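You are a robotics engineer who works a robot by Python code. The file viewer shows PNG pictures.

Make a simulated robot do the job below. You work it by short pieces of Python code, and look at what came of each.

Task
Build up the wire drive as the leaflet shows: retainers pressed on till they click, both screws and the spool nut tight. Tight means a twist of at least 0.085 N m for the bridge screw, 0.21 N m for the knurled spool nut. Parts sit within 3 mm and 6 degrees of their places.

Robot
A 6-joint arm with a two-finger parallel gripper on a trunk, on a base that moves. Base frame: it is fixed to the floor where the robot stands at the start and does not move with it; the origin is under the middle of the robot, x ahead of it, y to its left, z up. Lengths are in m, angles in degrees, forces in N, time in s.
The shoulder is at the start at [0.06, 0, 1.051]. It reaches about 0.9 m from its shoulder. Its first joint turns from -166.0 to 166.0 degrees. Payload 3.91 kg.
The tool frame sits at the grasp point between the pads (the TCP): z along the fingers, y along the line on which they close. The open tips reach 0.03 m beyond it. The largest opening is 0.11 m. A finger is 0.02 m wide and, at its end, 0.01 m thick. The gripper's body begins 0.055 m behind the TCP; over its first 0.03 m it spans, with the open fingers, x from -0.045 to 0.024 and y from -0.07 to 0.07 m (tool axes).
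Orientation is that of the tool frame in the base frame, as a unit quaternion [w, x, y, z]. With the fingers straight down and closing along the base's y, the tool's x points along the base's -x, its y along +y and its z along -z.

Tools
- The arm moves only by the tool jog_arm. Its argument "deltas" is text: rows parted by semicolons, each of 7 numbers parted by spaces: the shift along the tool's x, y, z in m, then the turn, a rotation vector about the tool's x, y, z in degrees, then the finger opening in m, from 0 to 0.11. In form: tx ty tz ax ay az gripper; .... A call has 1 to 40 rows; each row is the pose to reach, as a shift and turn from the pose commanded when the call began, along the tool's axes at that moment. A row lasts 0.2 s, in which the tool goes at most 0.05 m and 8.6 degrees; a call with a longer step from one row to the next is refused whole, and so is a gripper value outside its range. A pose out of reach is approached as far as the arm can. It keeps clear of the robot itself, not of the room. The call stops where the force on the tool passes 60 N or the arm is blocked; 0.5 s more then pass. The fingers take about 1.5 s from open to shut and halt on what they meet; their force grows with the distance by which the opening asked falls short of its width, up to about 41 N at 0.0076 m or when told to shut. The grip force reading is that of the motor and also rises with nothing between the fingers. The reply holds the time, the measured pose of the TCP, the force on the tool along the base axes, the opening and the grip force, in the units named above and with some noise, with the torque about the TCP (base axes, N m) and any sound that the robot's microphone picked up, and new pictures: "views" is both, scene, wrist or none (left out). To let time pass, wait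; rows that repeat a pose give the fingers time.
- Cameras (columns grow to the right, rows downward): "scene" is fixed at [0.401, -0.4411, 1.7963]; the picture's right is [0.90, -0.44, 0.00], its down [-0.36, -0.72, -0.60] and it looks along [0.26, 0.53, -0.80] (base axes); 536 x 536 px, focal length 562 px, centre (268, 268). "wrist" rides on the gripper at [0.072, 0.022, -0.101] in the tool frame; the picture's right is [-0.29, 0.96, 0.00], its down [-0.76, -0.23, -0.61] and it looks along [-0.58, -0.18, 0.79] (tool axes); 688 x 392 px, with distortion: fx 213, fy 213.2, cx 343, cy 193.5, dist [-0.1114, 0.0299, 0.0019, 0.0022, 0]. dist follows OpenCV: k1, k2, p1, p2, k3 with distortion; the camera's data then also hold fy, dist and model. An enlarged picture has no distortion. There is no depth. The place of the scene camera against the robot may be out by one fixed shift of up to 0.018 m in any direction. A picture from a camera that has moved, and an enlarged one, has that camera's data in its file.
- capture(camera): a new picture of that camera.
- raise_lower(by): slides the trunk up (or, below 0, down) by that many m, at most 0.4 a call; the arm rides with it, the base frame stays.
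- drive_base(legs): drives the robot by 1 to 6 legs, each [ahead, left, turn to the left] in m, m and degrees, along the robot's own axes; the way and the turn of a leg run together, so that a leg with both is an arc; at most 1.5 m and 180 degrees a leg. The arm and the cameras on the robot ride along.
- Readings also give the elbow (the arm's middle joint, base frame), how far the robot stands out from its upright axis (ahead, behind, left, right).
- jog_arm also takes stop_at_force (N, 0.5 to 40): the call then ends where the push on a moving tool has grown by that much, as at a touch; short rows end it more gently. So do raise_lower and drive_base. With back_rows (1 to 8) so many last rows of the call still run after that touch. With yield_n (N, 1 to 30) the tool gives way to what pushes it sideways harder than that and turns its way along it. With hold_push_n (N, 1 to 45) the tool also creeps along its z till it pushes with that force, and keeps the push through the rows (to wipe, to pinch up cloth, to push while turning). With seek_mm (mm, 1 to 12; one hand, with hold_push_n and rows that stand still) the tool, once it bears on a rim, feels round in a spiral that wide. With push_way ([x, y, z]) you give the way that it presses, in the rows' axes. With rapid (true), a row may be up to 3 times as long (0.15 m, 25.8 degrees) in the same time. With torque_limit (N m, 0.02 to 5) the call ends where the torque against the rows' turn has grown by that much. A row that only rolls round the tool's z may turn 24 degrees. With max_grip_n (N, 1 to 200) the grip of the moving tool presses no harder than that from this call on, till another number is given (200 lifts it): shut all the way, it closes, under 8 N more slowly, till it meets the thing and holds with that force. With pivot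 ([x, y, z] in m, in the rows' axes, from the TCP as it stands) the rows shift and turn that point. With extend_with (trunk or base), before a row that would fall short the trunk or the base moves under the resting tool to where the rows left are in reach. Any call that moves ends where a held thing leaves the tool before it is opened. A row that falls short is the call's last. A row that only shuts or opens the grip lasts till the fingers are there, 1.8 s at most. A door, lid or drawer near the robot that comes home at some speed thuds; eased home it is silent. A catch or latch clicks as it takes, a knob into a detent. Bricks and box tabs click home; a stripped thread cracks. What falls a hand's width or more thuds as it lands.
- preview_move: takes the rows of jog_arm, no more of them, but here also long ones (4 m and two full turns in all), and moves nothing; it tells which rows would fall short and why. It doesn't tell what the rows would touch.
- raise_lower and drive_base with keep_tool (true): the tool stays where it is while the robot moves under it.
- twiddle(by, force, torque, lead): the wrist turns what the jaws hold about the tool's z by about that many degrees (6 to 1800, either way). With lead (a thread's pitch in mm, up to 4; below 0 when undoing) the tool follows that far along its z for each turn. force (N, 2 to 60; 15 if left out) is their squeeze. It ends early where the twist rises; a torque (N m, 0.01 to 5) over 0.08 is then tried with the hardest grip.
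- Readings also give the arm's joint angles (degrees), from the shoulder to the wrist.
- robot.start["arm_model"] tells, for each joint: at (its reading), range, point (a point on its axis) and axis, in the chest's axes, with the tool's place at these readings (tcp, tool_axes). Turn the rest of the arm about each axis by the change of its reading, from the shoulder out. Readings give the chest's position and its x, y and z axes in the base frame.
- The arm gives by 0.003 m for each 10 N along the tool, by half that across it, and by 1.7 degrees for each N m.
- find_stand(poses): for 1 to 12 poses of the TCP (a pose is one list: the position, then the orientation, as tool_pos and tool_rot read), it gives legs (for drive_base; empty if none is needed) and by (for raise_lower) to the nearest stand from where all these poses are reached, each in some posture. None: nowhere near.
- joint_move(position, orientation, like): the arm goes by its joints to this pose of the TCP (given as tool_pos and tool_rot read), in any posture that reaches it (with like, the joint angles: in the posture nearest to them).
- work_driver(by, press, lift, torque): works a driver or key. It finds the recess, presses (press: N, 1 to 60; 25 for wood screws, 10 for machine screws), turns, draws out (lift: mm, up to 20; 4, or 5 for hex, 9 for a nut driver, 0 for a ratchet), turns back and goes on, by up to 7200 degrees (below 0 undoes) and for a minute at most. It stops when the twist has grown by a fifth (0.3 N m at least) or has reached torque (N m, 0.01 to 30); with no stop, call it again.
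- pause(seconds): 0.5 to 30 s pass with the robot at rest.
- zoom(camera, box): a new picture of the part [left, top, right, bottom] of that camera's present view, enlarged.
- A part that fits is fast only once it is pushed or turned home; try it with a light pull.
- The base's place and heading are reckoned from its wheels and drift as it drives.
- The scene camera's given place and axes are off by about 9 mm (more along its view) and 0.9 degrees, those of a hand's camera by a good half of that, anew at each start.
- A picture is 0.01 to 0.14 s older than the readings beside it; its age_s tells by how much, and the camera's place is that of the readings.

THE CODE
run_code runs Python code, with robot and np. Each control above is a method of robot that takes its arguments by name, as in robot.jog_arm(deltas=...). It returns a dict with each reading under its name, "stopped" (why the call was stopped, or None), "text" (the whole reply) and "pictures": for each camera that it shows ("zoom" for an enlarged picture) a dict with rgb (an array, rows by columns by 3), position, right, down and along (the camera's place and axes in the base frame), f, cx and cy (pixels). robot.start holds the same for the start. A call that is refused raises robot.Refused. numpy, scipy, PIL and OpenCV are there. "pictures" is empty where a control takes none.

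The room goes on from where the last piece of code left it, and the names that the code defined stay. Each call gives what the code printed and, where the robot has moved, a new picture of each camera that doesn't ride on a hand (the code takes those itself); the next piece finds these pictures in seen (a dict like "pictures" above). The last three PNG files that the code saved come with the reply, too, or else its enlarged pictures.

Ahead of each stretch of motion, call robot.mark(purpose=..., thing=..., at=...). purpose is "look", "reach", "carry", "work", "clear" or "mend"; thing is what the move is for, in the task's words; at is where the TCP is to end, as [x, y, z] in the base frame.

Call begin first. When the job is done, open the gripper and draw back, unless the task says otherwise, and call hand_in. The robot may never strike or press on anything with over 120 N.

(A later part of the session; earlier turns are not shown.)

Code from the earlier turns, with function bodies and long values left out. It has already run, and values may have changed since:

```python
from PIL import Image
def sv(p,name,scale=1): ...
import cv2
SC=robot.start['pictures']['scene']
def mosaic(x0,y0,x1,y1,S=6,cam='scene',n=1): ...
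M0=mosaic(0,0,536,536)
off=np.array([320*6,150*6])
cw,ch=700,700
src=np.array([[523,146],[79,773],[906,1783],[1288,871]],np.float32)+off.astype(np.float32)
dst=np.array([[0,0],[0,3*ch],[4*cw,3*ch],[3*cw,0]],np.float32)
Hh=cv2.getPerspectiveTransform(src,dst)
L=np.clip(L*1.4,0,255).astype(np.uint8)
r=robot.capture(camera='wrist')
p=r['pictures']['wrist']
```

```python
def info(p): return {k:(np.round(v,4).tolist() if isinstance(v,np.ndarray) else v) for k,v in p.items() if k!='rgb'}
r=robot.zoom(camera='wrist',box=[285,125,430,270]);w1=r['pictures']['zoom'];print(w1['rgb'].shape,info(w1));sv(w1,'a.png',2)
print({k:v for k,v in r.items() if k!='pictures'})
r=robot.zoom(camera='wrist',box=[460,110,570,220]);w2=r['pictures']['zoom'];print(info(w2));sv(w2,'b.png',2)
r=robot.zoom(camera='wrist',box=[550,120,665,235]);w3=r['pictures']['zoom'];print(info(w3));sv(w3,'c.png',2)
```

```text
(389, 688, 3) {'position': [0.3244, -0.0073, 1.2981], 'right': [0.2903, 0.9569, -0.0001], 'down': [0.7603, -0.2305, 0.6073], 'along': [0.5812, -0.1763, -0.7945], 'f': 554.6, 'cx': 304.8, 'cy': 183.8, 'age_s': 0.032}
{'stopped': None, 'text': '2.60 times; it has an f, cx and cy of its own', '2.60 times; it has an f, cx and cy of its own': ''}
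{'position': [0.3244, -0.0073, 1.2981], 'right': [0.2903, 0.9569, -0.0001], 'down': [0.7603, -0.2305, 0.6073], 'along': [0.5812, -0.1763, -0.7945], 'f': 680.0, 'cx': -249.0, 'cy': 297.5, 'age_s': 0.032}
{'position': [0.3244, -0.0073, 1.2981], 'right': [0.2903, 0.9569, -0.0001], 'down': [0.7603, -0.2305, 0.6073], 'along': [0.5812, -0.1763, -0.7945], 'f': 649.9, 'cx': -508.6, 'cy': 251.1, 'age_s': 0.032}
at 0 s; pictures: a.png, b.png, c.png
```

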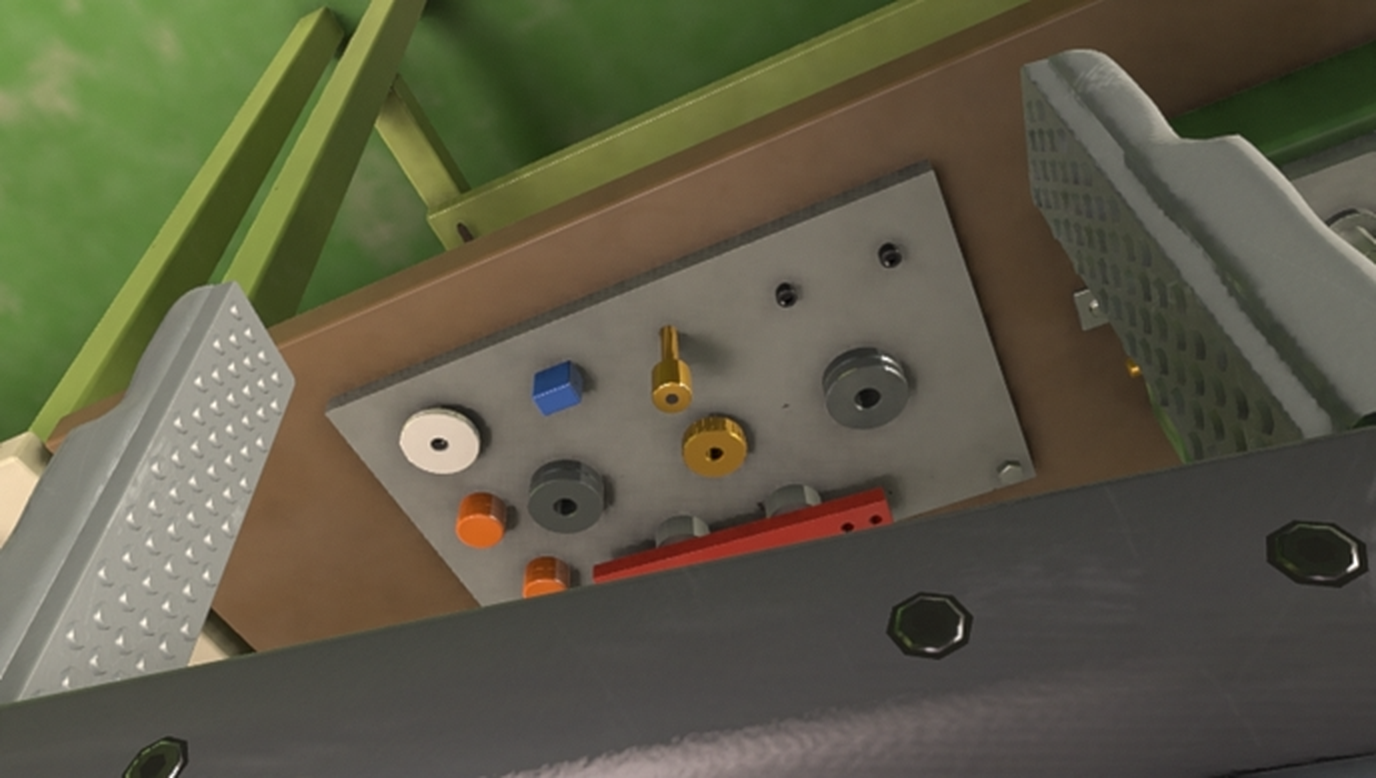

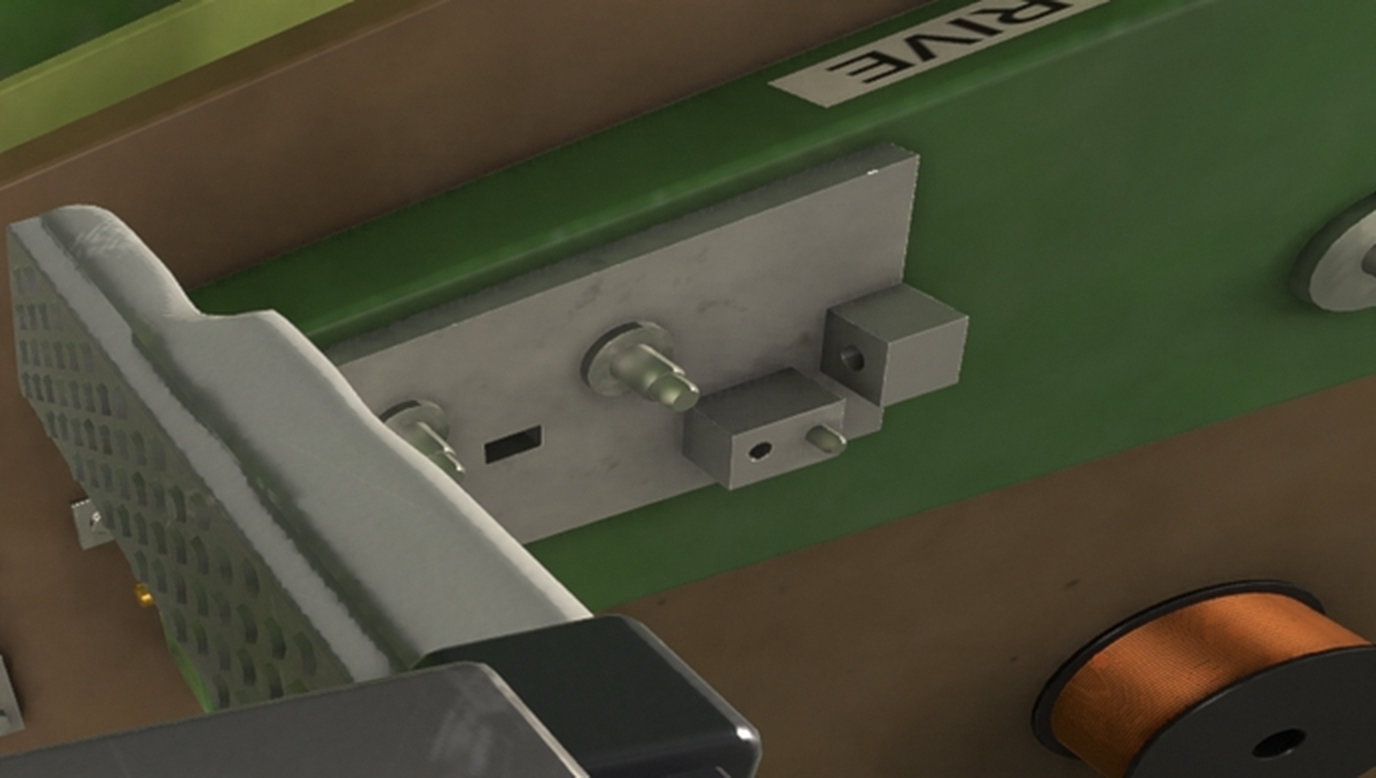

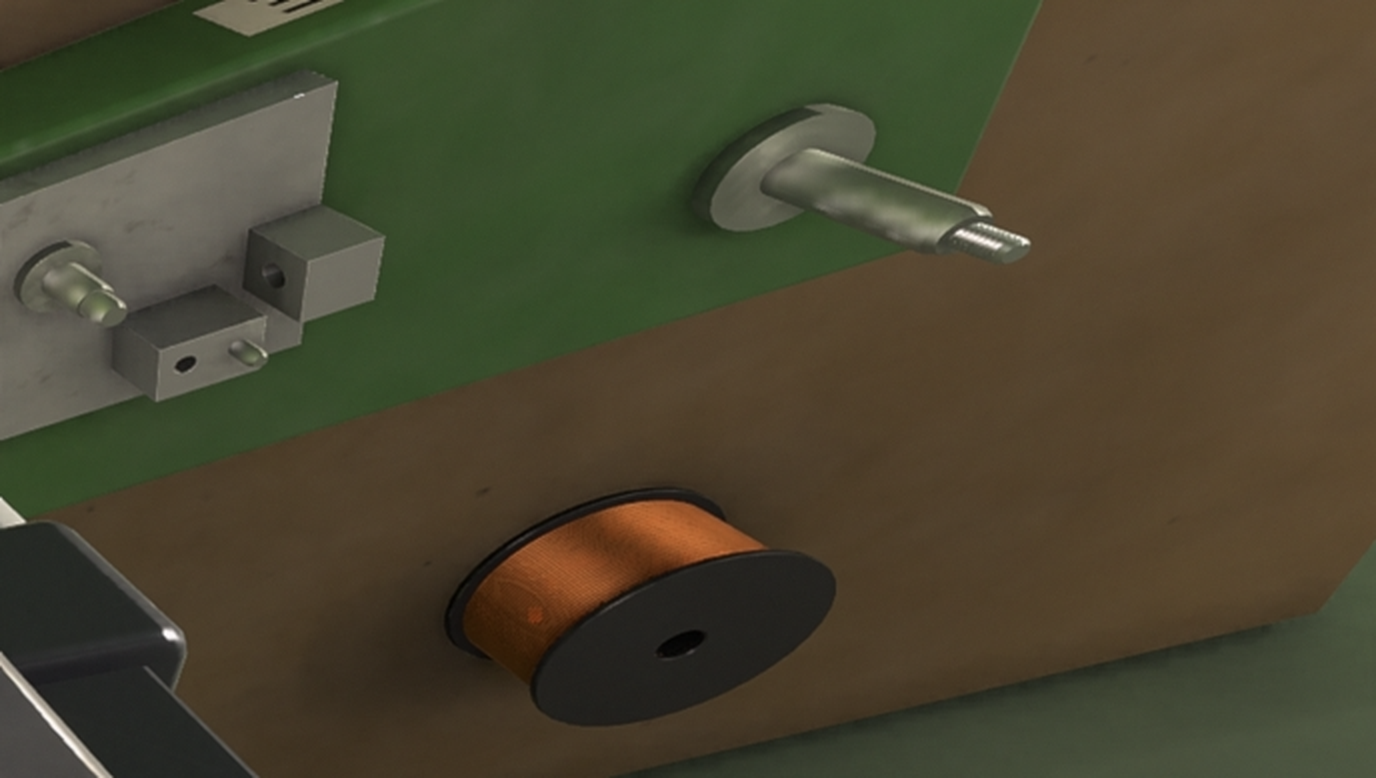

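```python
np.set_printoptions(precision=4,suppress=True,linewidth=150)
from scipy.spatial.transform import Rotation as Rot
from scipy.optimize import least_squares
def ray(p,u,v):
    d=p['along']+p['right']*(u-p['cx'])/p['f']+p['down']*(v-p['cy'])/p['f']
    return np.array(p['position']),d/np.linalg.norm(d)
def tri(rs):
    A=np.zeros((3,3));b=np.zeros(3)
    for o,d in rs:
        M=np.eye(3)-np.outer(d,d);A+=M;b+=M@o
    x=np.linalg.solve(A,b)
    return x,[round(1000*np.linalg.norm(np.cross(x-o,d)),1) for o,d in rs]
T=lambda u,v:(220+u/6,285+v/6)
D=lambda u,v:(160+u/10.2,190+v/10.2)
pairs={'roller1':(T(404,300),w1,(867,398)),'roller2':(T(753,716),w1,(564,507)),'nut':(T(568,494),w1,(714,453)),
'brass':(T(377,546),w1,(672,399)),'washer':(T(664,958),w1,(438,444)),'ret1':(T(852,863),w1,(480,528)),
'trayA':(T(32,332),w1,(934,170)),'trayB':(T(674,1201),w1,(327,412)),'trayC':(T(540,37),w1,(1035,476)),
'brH0':(T(623,217),w1,(876,520)),'brH1':(T(651,253),w1,(847,527)),'s1':(T(164,339),w1,(890,258)),'s2':(T(256,459),w1,(786,298)),
'plateA':(D(68,333),w2,(919,155)),'hole1':(D(486,264),w2,(761,450)),'shaft1':(D(393,403),w2,(684,399)),'slot':(D(579,554),w2,(513,444)),'inA':(D(293,222),w2,(888,343)),'inB':(D(241,163),w2,(968,316))}
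for k,(s,w,uv) in pairs.items():
    print(k,*tri([ray(SC,*s),ray(w,uv[0]/2,uv[1]/2)]))
sv(M0[95*6:235*6,150*6:390*6],'a.png')
```

```text
roller1 [0.6641 0.0092 0.8974] [np.float64(5.4), np.float64(5.4)]
roller2 [ 0.6952 -0.1501  0.8892] [np.float64(7.3), np.float64(7.3)]
nut [ 0.6799 -0.0675  0.8924] [np.float64(6.4), np.float64(6.4)]
brass [ 0.6134 -0.0724  0.9274] [np.float64(6.3), np.float64(6.3)]
washer [ 0.6401 -0.1979  0.8838] [np.float64(8.1), np.float64(8.1)]
ret1 [ 0.6994 -0.1982  0.8859] [np.float64(7.9), np.float64(7.9)]
trayA [0.5596 0.0539 0.8894] [np.float64(5.8), np.float64(5.8)]
trayB [ 0.6156 -0.2511  0.8669] [np.float64(9.8), np.float64(9.8)]
trayC [0.7525 0.0836 0.8834] [np.float64(4.6), np.float64(4.6)]
brH0 [0.7352 0.0009 0.9063] [np.float64(5.2), np.float64(5.2)]
brH1 [ 0.737  -0.0135  0.9053] [np.float64(5.2), np.float64(5.2)]
s1 [0.5933 0.0307 0.8945] [np.float64(5.3), np.float64(5.3)]
s2 [ 0.6024 -0.0159  0.8906] [np.float64(6.1), np.float64(6.1)]
plateA [0.5469 0.3066 0.9536] [np.float64(2.0), np.float64(2.0)]
hole1 [0.6241 0.2796 0.9639] [np.float64(1.0), np.float64(1.0)]
shaft1 [0.5927 0.2484 0.9717] [np.float64(0.7), np.float64(0.7)]
slot [0.6173 0.2228 0.9434] [np.float64(0.5), np.float64(0.5)]
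inA [0.5936 0.3019 0.9676] [np.float64(1.9), np.float64(1.9)]
inB [0.5899 0.3193 0.9688] [np.float64(2.3), np.float64(2.3)]
at 0 s; pictures: a.png
```

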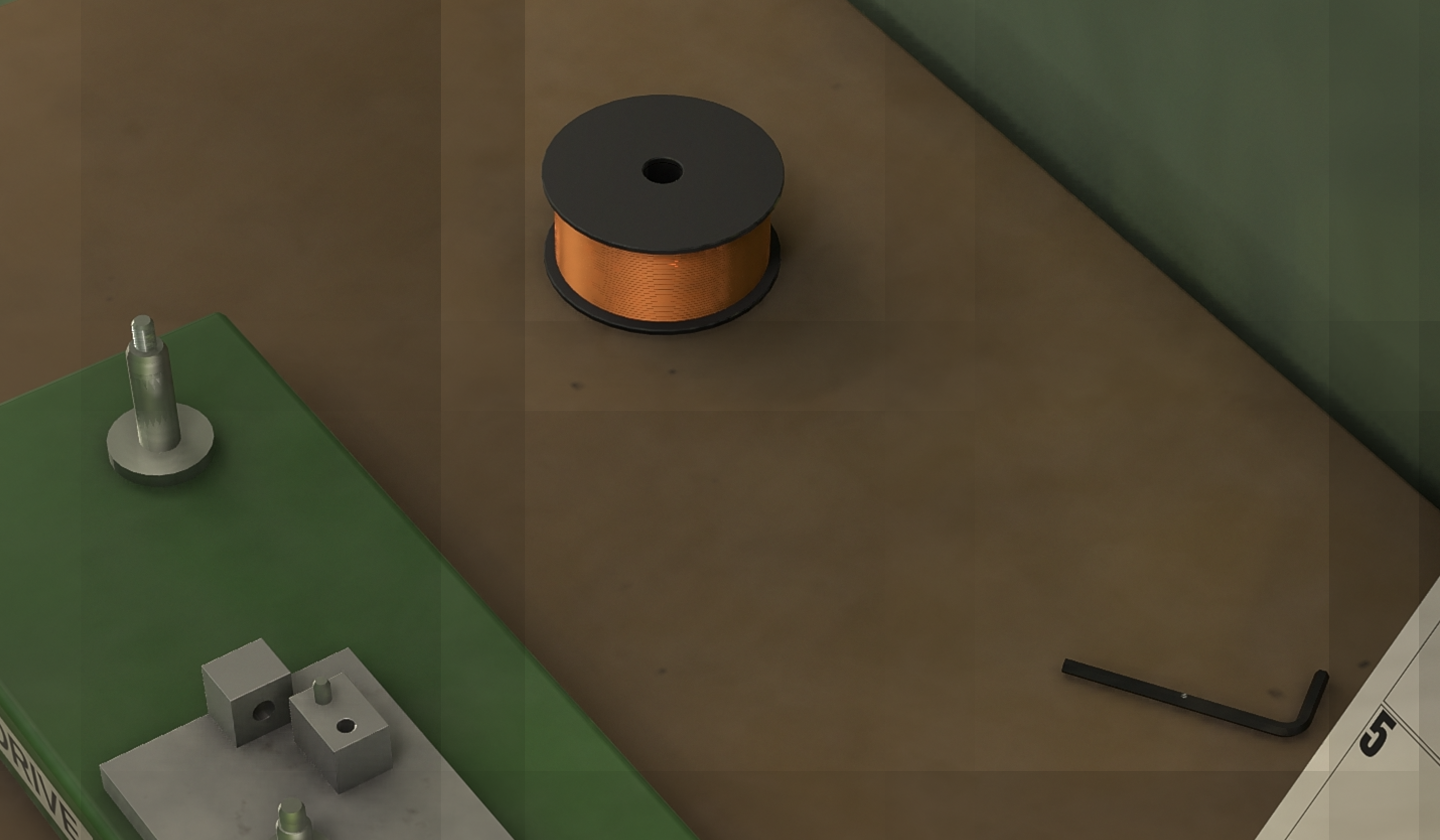

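```python
def onz(o,d,z): return o+d*(z-o[2])/d[2]
S=lambda u,v:(150+u/6,95+v/6)
print('spool',tri([ray(SC,*S(662,170)),ray(w3,681/2,643/2)]))
print('spindle top',tri([ray(SC,*S(142,321)),ray(w3,1016/2,251/2)]))
for nm,uv in dict(c1=(52,134),c2=(249,60),e=(335,536),key=(328,206),leafBL=(329,278),leafBR=(472,454)).items(): print(nm,onz(*ray(SC,*uv),0.88))
pw=robot.capture(camera='wrist')['pictures']['wrist']
K=np.array([[213,0,343],[0,213.2,193.5],[0,0,1]])
def rayw(p,u,v):
    x,y=cv2.undistortPointsIter(np.array([[[u,v]]],float),K,p['dist'],None,None,(3,100,1e-9))[0,0]
    d=p['along']+p['right']*x+p['down']*y
    return p['position'],d/np.linalg.norm(d)
for nm,uv in dict(leg1=(610,240),leg2=(990,62)).items(): print(nm,onz(*rayw(pw,uv[0]/2,uv[1]/2),0))
for z in (0.1,0.15,0.2,0.25,.3): print(z,'rail',onz(*rayw(pw,625/2,330/2),z),onz(*rayw(pw,1088/2,140/2),z),'side',onz(*rayw(pw,1078/2,70/2),z),'base',onz(*rayw(pw,690/2,75/2),z))
sv(M0,'a.png',0.45)
```

```text
spool (array([0.8629, 0.5349, 0.922 ]), [np.float64(0.5), np.float64(0.5)])
spindle top (array([0.6275, 0.4635, 0.9881]), [np.float64(4.1), np.float64(4.1)])
c1 [0.4065 0.7737 0.88  ]
c2 [0.9756 0.8424 0.88  ]
e [ 0.5705 -0.325   0.88  ]
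key [0.8968 0.2628 0.88  ]
leafBL [0.8007 0.0919 0.88  ]
leafBR [ 0.8331 -0.3175  0.88  ]
leg1 [ 0.6604 -0.3544  0.    ]
leg2 [0.4899 0.757  0.    ]
0.1 rail [ 0.9222 -0.3945  0.1   ] [0.7215 0.972  0.1   ] side [0.5505 0.907  0.1   ] base [0.3161 0.0036 0.1   ]
0.15 rail [ 0.8972 -0.3783  0.15  ] [0.7049 0.9311 0.15  ] side [0.5411 0.8689 0.15  ] base [0.3164 0.0031 0.15  ]
0.2 rail [ 0.8723 -0.3622  0.2   ] [0.6883 0.8902 0.2   ] side [0.5316 0.8307 0.2   ] base [0.3168 0.0027 0.2   ]
0.25 rail [ 0.8473 -0.346   0.25  ] [0.6718 0.8494 0.25  ] side [0.5222 0.7926 0.25  ] base [0.3171 0.0022 0.25  ]
0.3 rail [ 0.8224 -0.3299  0.3   ] [0.6552 0.8085 0.3   ] side [0.5128 0.7544 0.3   ] base [0.3175 0.0018 0.3   ]
at 0 s; pictures: a.png
```

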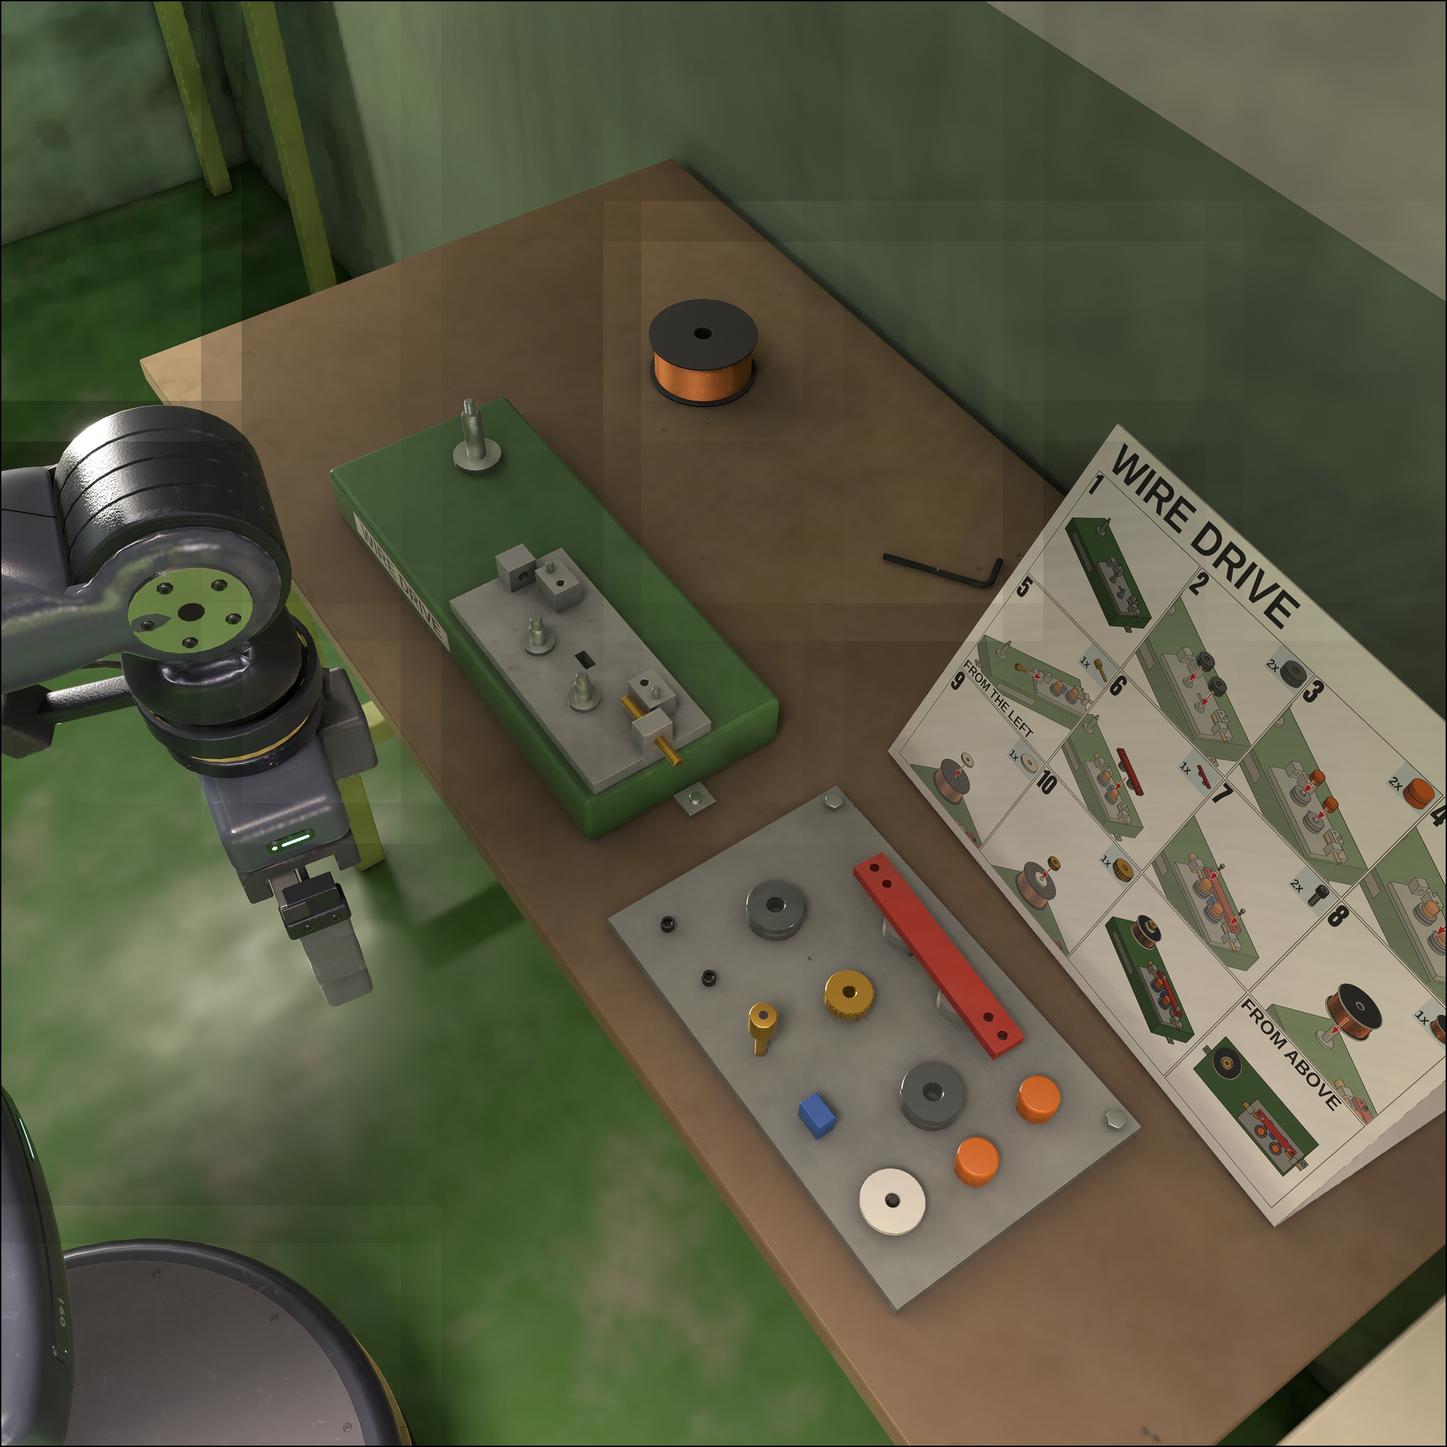

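```python
AM=robot.start['arm_model']
def fk(q):
    p=np.array(AM['tcp']);R=np.array(AM['tool_axes']).T
    for i in range(6,-1,-1):
        ax=np.array(AM['axis'][i])
        if not ax.any(): continue
        Ri=Rot.from_rotvec(ax/np.linalg.norm(ax)*np.radians(q[i]-AM['at'][i])).as_matrix()
        c=np.array(AM['point'][i]);p=c+Ri@(p-c);R=Ri@R
    return p,R
idx=[0,1,3,4,5,6]
def ik(p,R,chest,q0):
    def f(x):
        q=np.zeros(7);q[idx]=x
        pp,RR=fk(q)
        return np.r_[pp+chest-p,0.2*Rot.from_matrix(RR@R.T).as_rotvec()]
    s=least_squares(f,np.array(q0)[idx],x_scale=50)
    q=np.zeros(7);q[idx]=s.x
    return q,np.linalg.norm(s.fun)
def Rdown(yaw):
    # yaw = direction (deg) of tool x (camera side) in the base xy plane
    c,s=np.cos(np.radians(yaw)),np.sin(np.radians(yaw))
    x=np.array([c,s,0]);z=np.array([0,0,-1.]);return np.c_[x,np.cross(z,x),z]
def quat(R):
    q=Rot.from_matrix(R).as_quat();return [q[3],q[0],q[1],q[2]]
chest=np.array([0.235,0.2,1.05])
for nm,p,y in [('spool',(0.863,0.535,0.92),200),('spoolup',(0.85,0.53,1.0),200),('shaft',(0.6,0.2,0.98),100),('shaft',(0.6,0.2,0.98),190),('ret',(0.75,-0.17,0.92),190),('spindle',(0.6275,0.4635,1.02),190)]:
    print(nm,*ik(np.array(p),Rdown(y),chest,AM['at']))
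print(robot.find_stand(poses=[[0.863,0.535,0.92]+quat(Rdown(200)),[0.75,-0.17,0.92]+quat(Rdown(190)),[0.6,0.2,0.98]+quat(Rdown(190))])['text'])
print(repr(pw['position'].tolist()),pw['right'].tolist())
print([m for m in dir(robot) if not m.startswith('_')])
```

```text
spool [-30.5622  70.0138   0.      28.2795  -0.0141  81.7382  10.5585] 5.978841404231816e-08
spoolup [-30.768   63.0866   0.      28.1159  -0.0138  88.8291  10.7626] 3.420220712269492e-09
shaft [ -0.0888  13.4025   0.     113.6489  -0.0287  52.9701  80.1003] 4.343568898089435e-08
shaft [ -0.1029  13.3968   0.     113.6558  -0.0287  52.9689  -9.8856] 4.335816139982882e-08
ret [ 39.0596  56.1563   0.      55.6906  -0.027   68.1576 -49.0553] 6.989648307652913e-07
spindle [-38.4324  25.7844   0.      88.6449  -0.0119  65.6039  28.4316] 2.2524089515881177e-10
legs: [[0.375, 0.225, 0.0]]
by: -0.1
[0.3244, -0.0073, 1.2981] [0.2903, 0.9569, -0.0001]
['Refused', 'start']
at 0 s; pictures: scene
```

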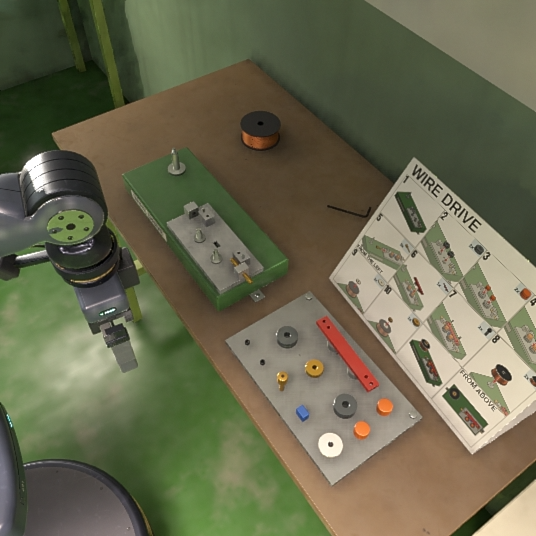

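```python
robot.mark(purpose='reach',thing='wire drive parts',at=[0.636,0.2,1.197])
r=robot.drive_base(legs=[[0.24,0.23,0]])
print(r['text'])
p=robot.capture(camera='wrist')['pictures']['wrist'];print(info(p));sv(p,'a.png',2)
```

```text
clock: 2.3
tool_pos: [0.6415, 0.1989, 1.1958]
tool_rot: [-0.001, 0.001, 1.0, 0.0]
contact_force: [-0.2, -0.2, -0.1]
wrist_torque: [0.04, -0.03, 0.03]
grip_width: 0.1099
grasp_force: 0.1
joint angles: [4.8, 4.8, 0.0, 82.5, 0.0, 92.7, -4.8]
elbow: [0.3064, 0.2249, 1.416]
trunk travel left (down, up): [-0.491, 0.099]
robot x, y, heading: [0.2448, 0.2267, 0.1]
stands out: [0.441, 0.296, 0.296, 0.296]
chest position: [0.2439, 0.2279, 1.0507]
chest axes: [[1.0, -0.0015, 0.0001], [0.0015, 1.0, -0.0001], [-0.0001, 0.0001, 1.0]]
{'position': [0.5687, 0.2198, 1.2972], 'right': [0.2911, 0.9566, -0.0026], 'down': [0.7601, -0.2296, 0.6078], 'along': [0.581, -0.179, -0.7941], 'f': 213.0, 'cx': 343.0, 'cy': 193.5, 'fy': 213.2, 'dist': [-0.1114, 0.0299, 0.0019, 0.0022, 0.0], 'model': 'radial', 'age_s': 0.027}
at 2 s; pictures: scene, a.png
```

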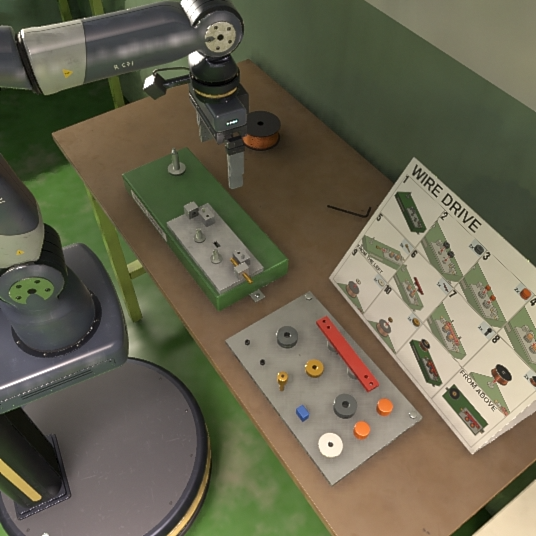

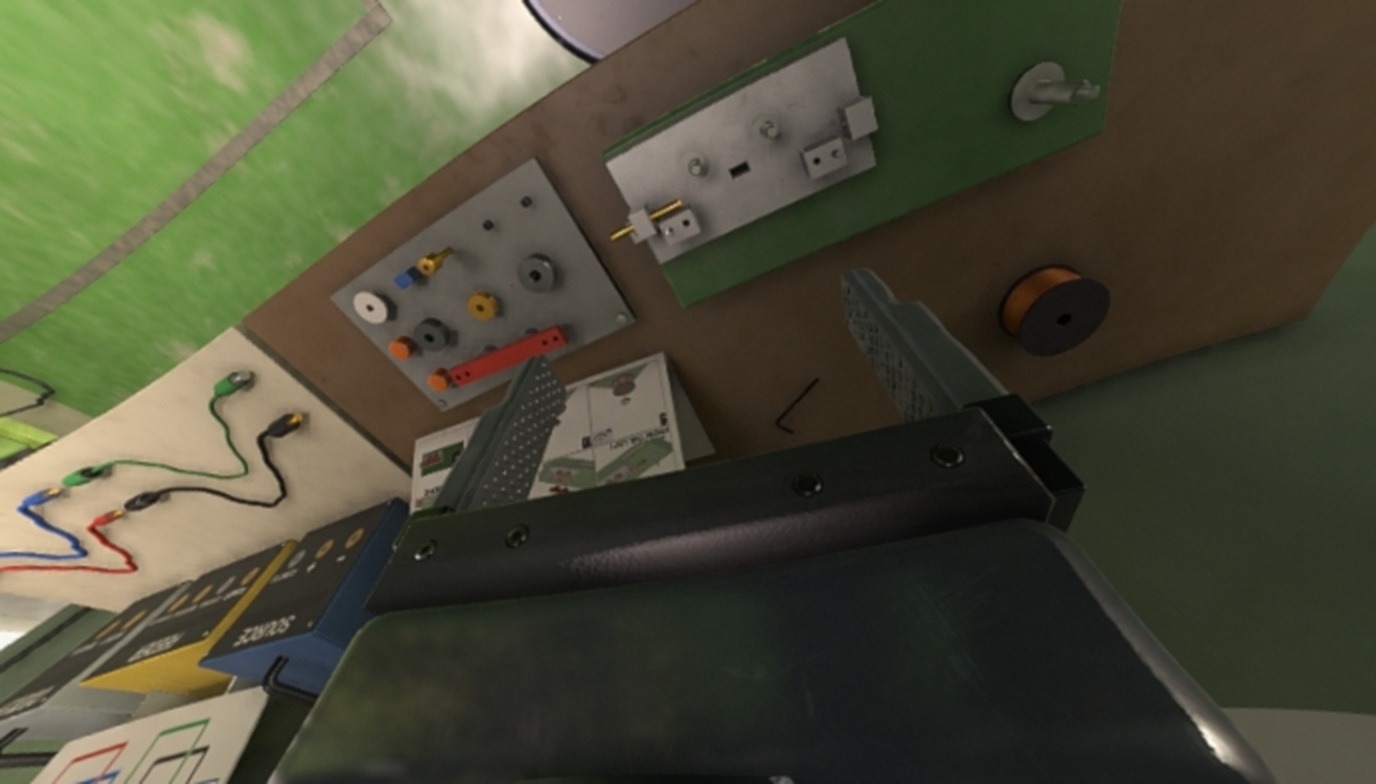

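```python
import time
DIST=np.array([-0.1114,0.0299,0.0019,0.0022,0])
def ortho(R):
    u,_,vt=np.linalg.svd(R);return u@vt
class View:
    def __init__(s,cam,name=None):
        s.cam=cam;s.name=name
        p=robot.capture(camera=cam)['pictures'][cam];s.raw=p
        s.R0=ortho(np.c_[p['right'],p['down'],p['along']]);s.t0=np.array(p['position'])
        s.R=s.R0.copy();s.t=s.t0.copy();s.tiles=[];s.obs={};s.live=True
    def n(s,P):
        q=(np.asarray(P,float)-s.t)@s.R
        return q[...,:2]/q[...,2:]
    def pix(s,n):
        n=np.asarray(n).reshape(-1,2)
        if s.cam=='scene': return n*561.7+268
        return cv2.projectPoints(np.c_[n,np.ones(len(n))],np.zeros(3),np.zeros(3),K,DIST)[0][:,0]
    def ray(s,n):
        d=s.R@np.r_[n,1];return s.t,d/np.linalg.norm(d)
    def grab(s,u,v):
        W,H,w,h=(536,536,90,90) if s.cam=='scene' else (688,392,114,65)
        x=int(np.clip(u-w/2,0,W-w));y=int(np.clip(v-h/2,0,H-h))
        if any(t['box']==(x,y) for t in s.tiles): return False
        p=robot.zoom(camera=s.cam,box=[x,y,x+w,y+h])['pictures']['zoom'];p['box']=(x,y);s.tiles.append(p);return True
    def margin(s,t,n):
        u=n[...,0]*t['f']+t['cx']-.5;v=n[...,1]*t['f']+t['cy']-.5;H,W=t['rgb'].shape[:2]
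        return np.minimum(np.minimum(u,W-1-u),np.minimum(v,H-1-v)),u,v
    def cover(s,n):
        n=n.reshape(-1,2);n=n[::max(1,len(n)//997)]
        px=s.pix(n);W,H=(536,536) if s.cam=='scene' else (688,392)
        ok=(px[:,0]>2)&(px[:,0]<W-2)&(px[:,1]>2)&(px[:,1]<H-2)&(np.linalg.norm(n,axis=1)<2.2);n=n[ok];px=px[ok]
        if not len(n): return
        if any((s.margin(t,n)[0]>2).all() for t in s.tiles): return
        ext=px.max(0)-px.min(0)
        if ext[0]<(88 if s.cam=='scene' else 110) and ext[1]<(88 if s.cam=='scene' else 62): s.grab(*(px.max(0)+px.min(0))/2)
        for it in range(60):
            c=np.zeros(len(n),bool)
            for t in s.tiles: c|=s.margin(t,n)[0]>2
            if c.all(): break
            n=n[~c];px=px[~c];i=np.argmin(px[:,1]+0.3*px[:,0]);m=px.mean(0)
            q=px[i]+np.clip(m-px[i],[-36,-20],[36,20])
            if not s.grab(*q): n=np.delete(n,i,0);px=np.delete(px,i,0)
    def samp(s,n):
        if s.live: s.cover(n)
        out=np.zeros(n.shape[:2]+(3,),np.float32);done=np.zeros(n.shape[:2],bool)
        L=[(s.margin(t,n),t) for t in s.tiles];L.sort(key=lambda a:-(a[0][0]>1).sum())
        for (m,u,v),t in L:
            k=(m>1)&~done
            if k.any():
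                out[k]=cv2.remap(t['rgb'].astype(np.float32),u.astype(np.float32),v.astype(np.float32),cv2.INTER_CUBIC)[k];done|=k
        return out
    def top(s,c,half,N=300,ex=(0,-1,0),ey=(-1,0,0)):
        g=(np.arange(N)+.5-N/2)*2*half/N
        P=np.asarray(c)+g[None,:,None]*np.array(ex)+g[:,None,None]*np.array(ey)
        return np.clip(s.samp(s.n(P)),0,255).astype(np.uint8)
    def look(s,c,half,N=600):
        d=np.asarray(c)-s.t;d/=np.linalg.norm(d);ex=np.cross(d,[0,0,1.]);ex/=np.linalg.norm(ex);ey=np.cross(d,ex)
        s.last=(np.array(c,float),half,N,ex,ey)
        return s.top(c,half,N,ex,ey)
    def click(s,u,v,last=None):
        c,half,N,ex,ey=last or s.last
        return s.n(c+ex*(u-N/2)*2*half/N+ey*(v-N/2)*2*half/N)
def grid(ims,cols,labels=None):
    h,w=ims[0].shape[:2];rows=-(-len(ims)//cols);G=np.zeros((rows*h,cols*w,3),np.uint8)
    for i,im in enumerate(ims):
        im=im.copy()
        if labels: cv2.putText(im,str(labels[i]),(4,16),0,0.55,(255,255,0),1,cv2.LINE_AA)
        G[i//cols*h:(i//cols+1)*h,i%cols*w:(i%cols+1)*w]=im
    return G
t=time.time()
VS=View('scene','S');V1=View('wrist','V1')
def nraw(u,v): return cv2.undistortPointsIter(np.array([[[u,v]]],float),K,DIST,None,None,(3,100,1e-9))[0,0]
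ns=lambda u,v:(np.array([u,v])-268)/561.7
sc={k:v[0] for k,v in pairs.items()}
sc.update(ret2=T(989,725),shaft2=D(567,612),hole2=D(804,640),spindle=S(142,321),spool=S(662,170),brH2=T(877,549),brH3=T(909,591),trayD=T(1217,794),plateB=D(612,1028),plateC=D(490,131),plateD=D(1055,789),pin1=D(444,191),pin2=D(846,663),boltC=T(533,69),boltD=T(1161,776))
w={'roller1':(536,275),'roller2':(429,336),'nut':(480,308),'brass':(426,267),'washer':(370,308),'ret1':(400,350),'ret2':(437,381),'trayA':(534,159),'trayB':(331,298),'trayC':(635,321),'trayD':(443,411),'brH0':(555,339),'brH1':(546,343),'brH2':(467,374),'brH3':(460,377),'s1':(526,202),'s2':(488,226),'plateA':(846,39),'plateB':(607,165),'plateC':(876,165),'plateD':(659,262),'hole1':(817,162),'hole2':(686,223),'shaft1':(770,130),'shaft2':(696,168),'slot':(739,170),'spindle':(1092,91),'spool':(1064,319)}
PT={}
for k in sc: VS.obs[k]=(ns(*sc[k]),0.4/561)
for k in w:
    V1.obs[k]=(nraw(w[k][0]/2-.5,w[k][1]/2-.5),0.7/213)
    PT[k],e=tri([VS.ray(VS.obs[k][0]),V1.ray(V1.obs[k][0])]);print(k,PT[k],e[0])
sv(grid([VS.top([0.62,0.22,0.95],0.12,800),V1.top([0.62,0.22,0.95],0.12,800)],2),'a.png')
sv(grid([VS.top([0.68,-0.08,0.89],0.18,800),V1.top([0.68,-0.08,0.89],0.18,800)],2),'b.png')
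print(time.time()-t,len(VS.tiles),len(V1.tiles))
```

```text
roller1 [0.6769 0.0166 0.875 ] 9.6
roller2 [ 0.705  -0.1486  0.8708] 9.3
nut [ 0.6912 -0.0641  0.8742] 10.1
brass [ 0.6236 -0.0691  0.9083] 10.2
washer [ 0.6489 -0.1984  0.8673] 11.1
ret1 [ 0.7088 -0.1985  0.8704] 10.5
ret2 [ 0.7647 -0.1808  0.8714] 9.3
trayA [0.5726 0.0636 0.8596] 11.9
trayB [ 0.6232 -0.2537  0.8512] 12.4
trayC [0.7665 0.0931 0.8634] 8.5
trayD [ 0.8199 -0.2226  0.8539] 9.9
brH0 [0.7478 0.0069 0.889 ] 9.2
brH1 [ 0.7505 -0.0069  0.8862] 9.4
brH2 [ 0.7605 -0.1236  0.8848] 9.5
brH3 [ 0.7632 -0.138   0.8814] 9.7
s1 [0.6063 0.0399 0.8671] 10.7
s2 [ 0.6144 -0.0097  0.8662] 11.0
plateA [0.5641 0.3409 0.9142] 10.7
plateB [0.5963 0.1387 0.9121] 10.4
plateC [0.6577 0.3483 0.9266] 8.2
plateD [0.6912 0.152  0.9156] 7.7
hole1 [0.6384 0.2984 0.9448] 8.8
hole2 [0.657  0.1886 0.9391] 8.5
shaft1 [0.6068 0.2684 0.9486] 8.5
shaft2 [0.6176 0.2092 0.9448] 8.3
slot [0.6325 0.2416 0.9191] 9.1
spindle [0.6308 0.4564 0.9995] 7.1
spool [0.8631 0.5347 0.9261] 2.8
16.037298679351807 18 16
at 2 s; pictures: a.png, b.png
```

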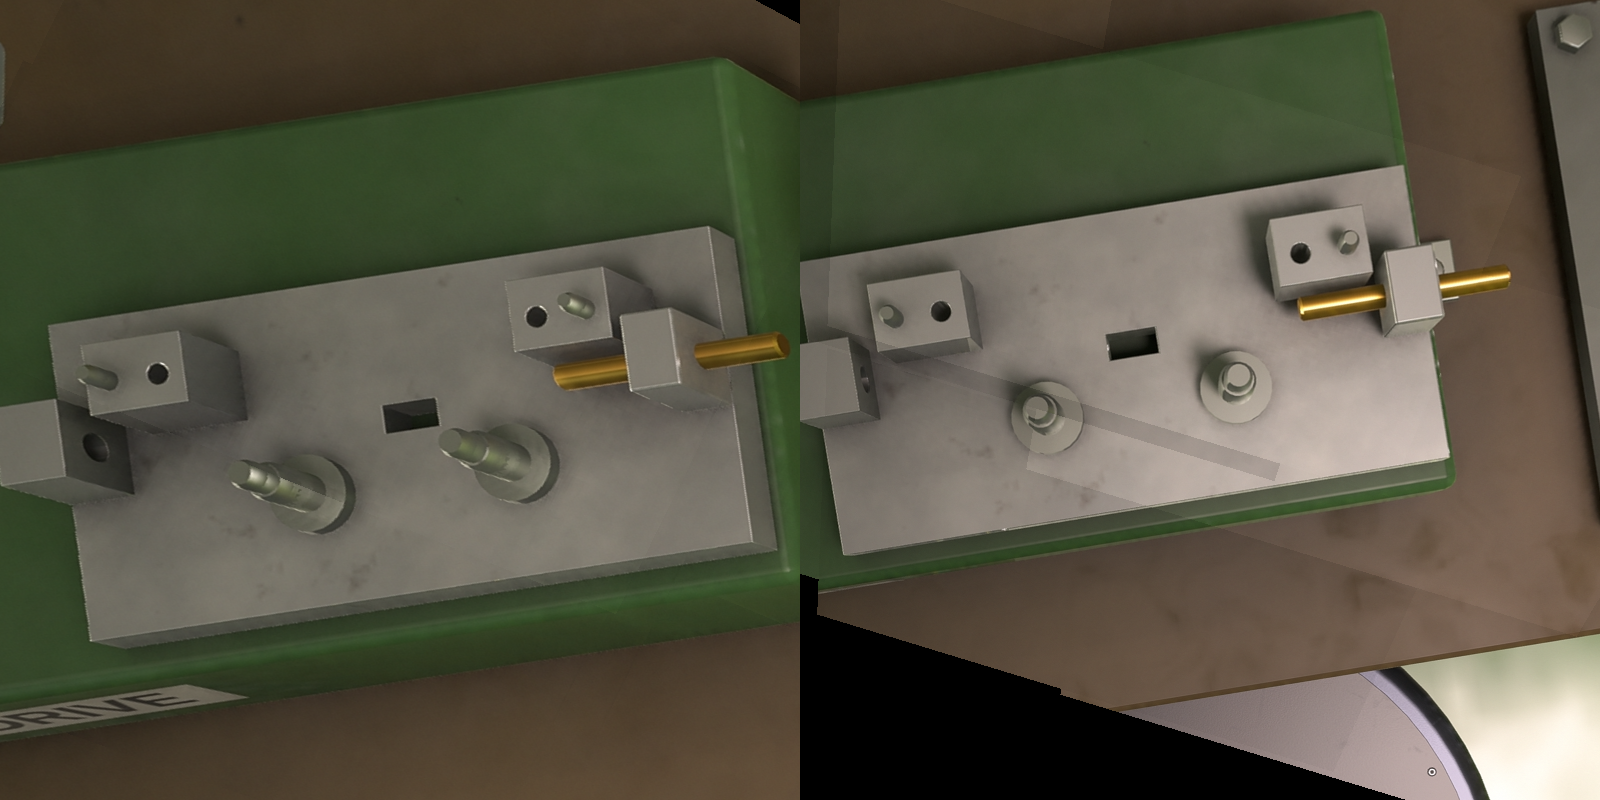

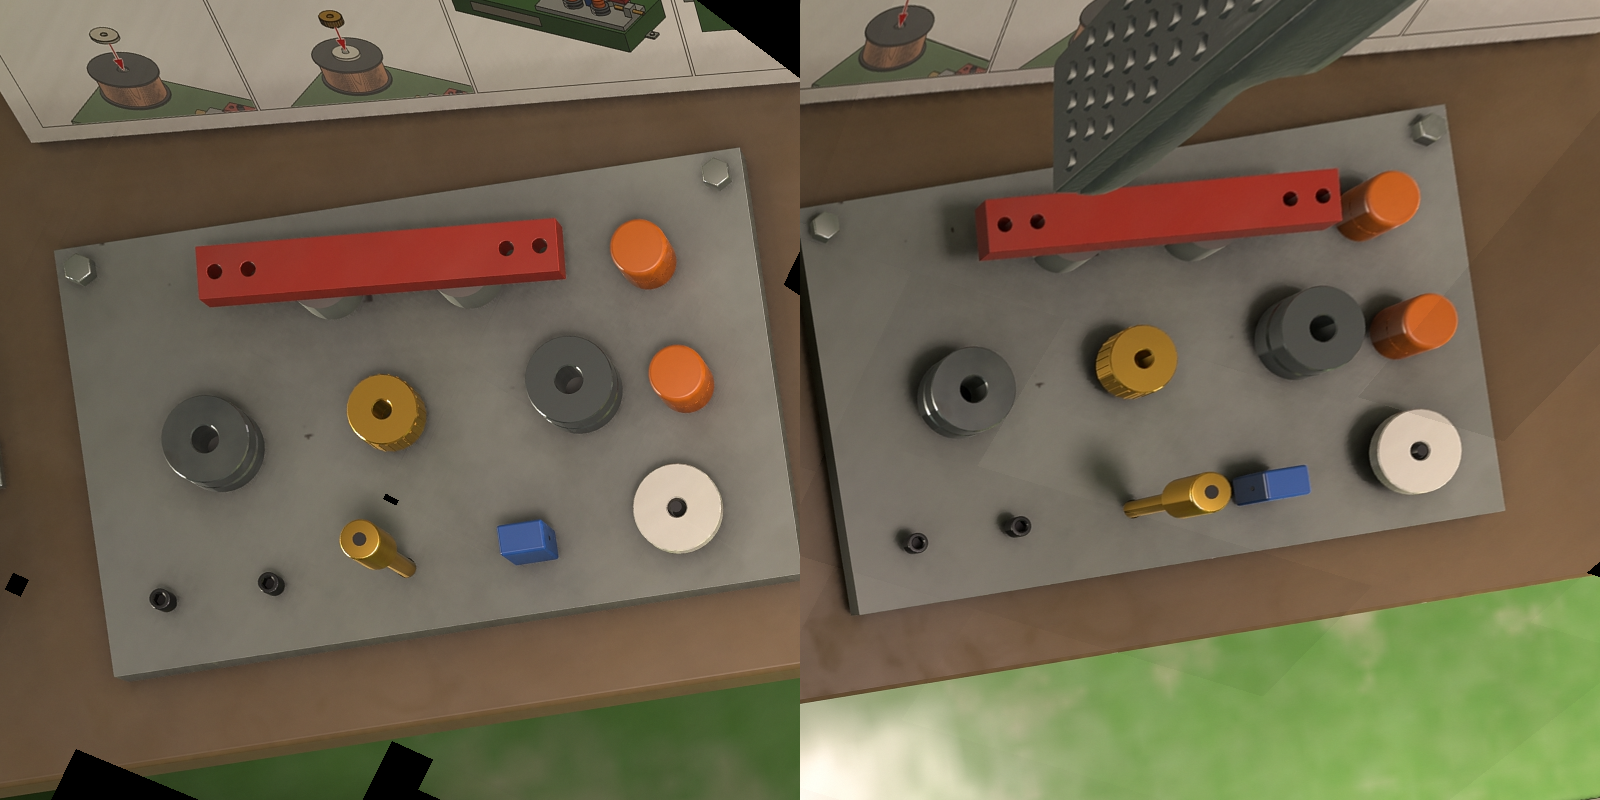

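```python
def topP(c,half,N,u,v): return np.array(c)+np.array([-(v-N/2),-(u-N/2),0])*2*half/N
A=lambda u,v:topP([0.62,0.22,0.95],0.12,800,u%800+.5,v+.5)
B=lambda u,v:topP([0.68,-0.08,0.89],0.18,800,u%800+.5,v+.5)
for k,(f,a,b) in dict(plateA=(A,(90,641),(842,555)),plateB=(A,(752,542),(1448,457)),plateD=(A,(708,226),(1402,166)),hole1=(A,(157,373),(941,311)),hole2=(A,(536,316),(1300,253)),shaft1=(A,(241,472),(1036,407)),shaft2=(A,(451,440),(1238,375)),slot=(A,(411,416),(1133,344)),pin1=(A,(86,372),(886,314)),pin2=(A,(565,299),(1350,238)),
  trayA=(B,(114,677),(859,614)),trayB=(B,None,(1505,510)),trayD=(B,(739,148),(1445,104)),boltC=(B,(77,268),(825,224)),boltD=(B,(715,171),(1432,127)),brH0=(B,(214,271),(1004,225)),brH1=(B,(248,269),(1037,222)),brH2=(B,(506,248),(1290,199)),brH3=(B,(539,245),(1323,196)),roller1=(B,(205,438),(973,389)),roller2=(B,(568,379),(1323,328)),nut=(B,(382,409),(1144,358)),ret1=(B,(677,373),(1430,320)),ret2=(B,(638,247),(1393,197)),washer=(B,(677,507),(1420,450)),brass=(B,(359,539),(1212,492)),s1=(B,(160,598),(918,543)),s2=(B,(268,582),(1021,526))).items():
    if a: VS.obs[k]=(VS.n(f(*a)),0.0004)
    V1.obs[k]=(V1.n(f(*b)),0.0008)
    PT[k]=tri([VS.ray(VS.obs[k][0]),V1.ray(V1.obs[k][0])])[0]
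import copy
V0=copy.copy(V1);V0.name='V0';V0.live=False;V0.tiles=[w1,w2,w3];V0.R0=ortho(np.c_[w1['right'],w1['down'],w1['along']]);V0.t0=np.array(w1['position']);V0.obs={}
for k,(s_,w_,uv) in pairs.items():
    if k in PT: V0.obs[k]=(np.array([uv[0]/2-w_['cx'],uv[1]/2-w_['cy']])/w_['f'],0.0012)
VIEWS=[V0,V1]
SAMEZ=[['trayA','trayB','trayC','trayD'],['plateA','plateB','plateC','plateD','slot'],['hole1','hole2'],['shaft1','shaft2'],['roller1','roller2'],['ret1','ret2'],['s1','s2'],['boltC','boltD'],['pin1','pin2'],['brH0','brH1','brH2','brH3']]
MNT=np.zeros(6);SCC=np.zeros(6)
rv=lambda v:Rot.from_rotvec(v).as_matrix()
def BA(verbose=True):
    global MNT,SCC
    names=list(PT);ni={k:i for i,k in enumerate(names)};nv=len(VIEWS)
    x0=np.r_[MNT,SCC,np.concatenate([getattr(v,'d',np.zeros(6)) for v in VIEWS]),np.concatenate([PT[k] for k in names])]
    O=[]
    for v in [VS]+VIEWS:
        ks=[k for k in v.obs if k in ni]
        O.append((ks,np.array([ni[k] for k in ks],int),np.array([v.obs[k][0] for k in ks]).reshape(-1,2),np.array([v.obs[k][1] for k in ks]).reshape(-1,1)))
    def poses(x):
        out=[(rv(x[9:12])@VS.R0,VS.t0+x[6:9])];Rm=rv(x[3:6])
        for i,v in enumerate(VIEWS):
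            d=x[12+6*i:18+6*i];out.append((rv(d[3:])@v.R0@Rm,v.t0+v.R0@x[:3]+d[:3]))
        return out
    def f(x):
        P=x[12+6*nv:].reshape(-1,3);res=[x[:3]/0.004,x[3:6]/0.007,x[6:9]/0.015,x[9:12]/0.012]
        for i,v in enumerate(VIEWS):
            d=x[12+6*i:18+6*i];res.append(d/(np.array([.008,.008,.001,.002,.002,.01]) if v.name=='V0' else np.array([.0007]*3+[.002]*3)))
        for (R,t),(ks,ii,n,s) in zip(poses(x),O):
            q=(P[ii]-t)@R;e=((q[:,:2]/q[:,2:]-n)/s).ravel();res.append(e/(1+(e/2.5)**2)**.25)
        for g in SAMEZ:
            z=P[[ni[k] for k in g if k in ni],2];res.append((z-z.mean())/0.00005)
        return np.concatenate(res)
    s=least_squares(f,x0,x_scale=0.001,method='lm');x=s.x
    C=np.linalg.pinv(s.jac.T@s.jac);sd=np.sqrt(np.diag(C))
    MNT=x[:6];SCC=x[6:12]
    for k in names: PT[k]=x[12+6*nv:].reshape(-1,3)[ni[k]]
    for i,(v,(R,t)) in enumerate(zip([VS]+VIEWS,poses(x))):
        v.R,v.t=R,t
        if i: v.d=x[6+6*i:12+6*i]
        e={k:np.linalg.norm(v.n(PT[k])-v.obs[k][0])/v.obs[k][1] for k in v.obs if k in ni}
        if verbose: print(v.name,len(e),'rms',round(np.sqrt(np.mean(np.square(list(e.values())))),2),{k:round(float(a),1) for k,a in e.items() if a>3},np.round(v.d*1000,1) if i else '')
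    print('MNT',np.round(MNT*1000,1),'+-',np.round(sd[:6]*1000,1),'SCC',np.round(SCC*1000,1),'pt sd',np.round(sd[12+6*nv:15+6*nv]*1000,1))
BA()
for k in PT: print(k,PT[k])
```

```text
S 32 rms 0.56 {} 
V0 17 rms 0.76 {} [ 0.2 -3.7 -0.4 -1.1  1.1  7. ]
V1 32 rms 0.53 {} [-0.   0.   0.2  0.9 -0.1 -0.6]
MNT [ 0.3  0.  -1.1 11.6 -7.6 -0.3] +- [3.9 3.9 3.9 2.8 3.9 4.8] SCC [  7.8  -6.8 -12.6   1.3 -13.8   6.7] pt sd [4.6 4.7 7.9]
roller1 [0.6838 0.0105 0.8683]
roller2 [ 0.7119 -0.1554  0.8683]
nut [ 0.6978 -0.0704  0.8683]
brass [ 0.629  -0.0759  0.9045]
washer [ 0.6545 -0.2049  0.8652]
ret1 [ 0.7148 -0.2051  0.8692]
ret2 [ 0.7726 -0.1869  0.8692]
trayA [0.5776 0.0591 0.8524]
trayB [ 0.6274 -0.2595  0.8524]
trayC [0.7757 0.0893 0.8524]
trayD [ 0.8259 -0.2284  0.8524]
brH0 [0.7562 0.0017 0.8795]
brH1 [ 0.7573 -0.0135  0.8795]
brH2 [ 0.7674 -0.1301  0.8795]
brH3 [ 0.7688 -0.1451  0.8795]
s1 [0.6118 0.0336 0.8612]
s2 [ 0.6197 -0.0161  0.8612]
plateA [0.5689 0.3419 0.9028]
plateB [0.6013 0.1348 0.9028]
plateC [0.6678 0.3567 0.9028]
plateD [0.7004 0.1502 0.9028]
hole1 [0.647  0.3026 0.9254]
hole2 [0.6651 0.1871 0.9254]
shaft1 [0.6153 0.2714 0.9315]
shaft2 [0.6252 0.2075 0.9315]
slot [0.6403 0.2423 0.9029]
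spindle [0.6439 0.4857 0.9617]
spool [0.893  0.5688 0.885 ]
pin1 [0.6447 0.318  0.9332]
pin2 [0.6678 0.1722 0.9332]
boltC [0.7668 0.0769 0.8562]
boltD [ 0.8131 -0.2184  0.8562]
at 2 s; pictures: none, as the robot has not moved
```

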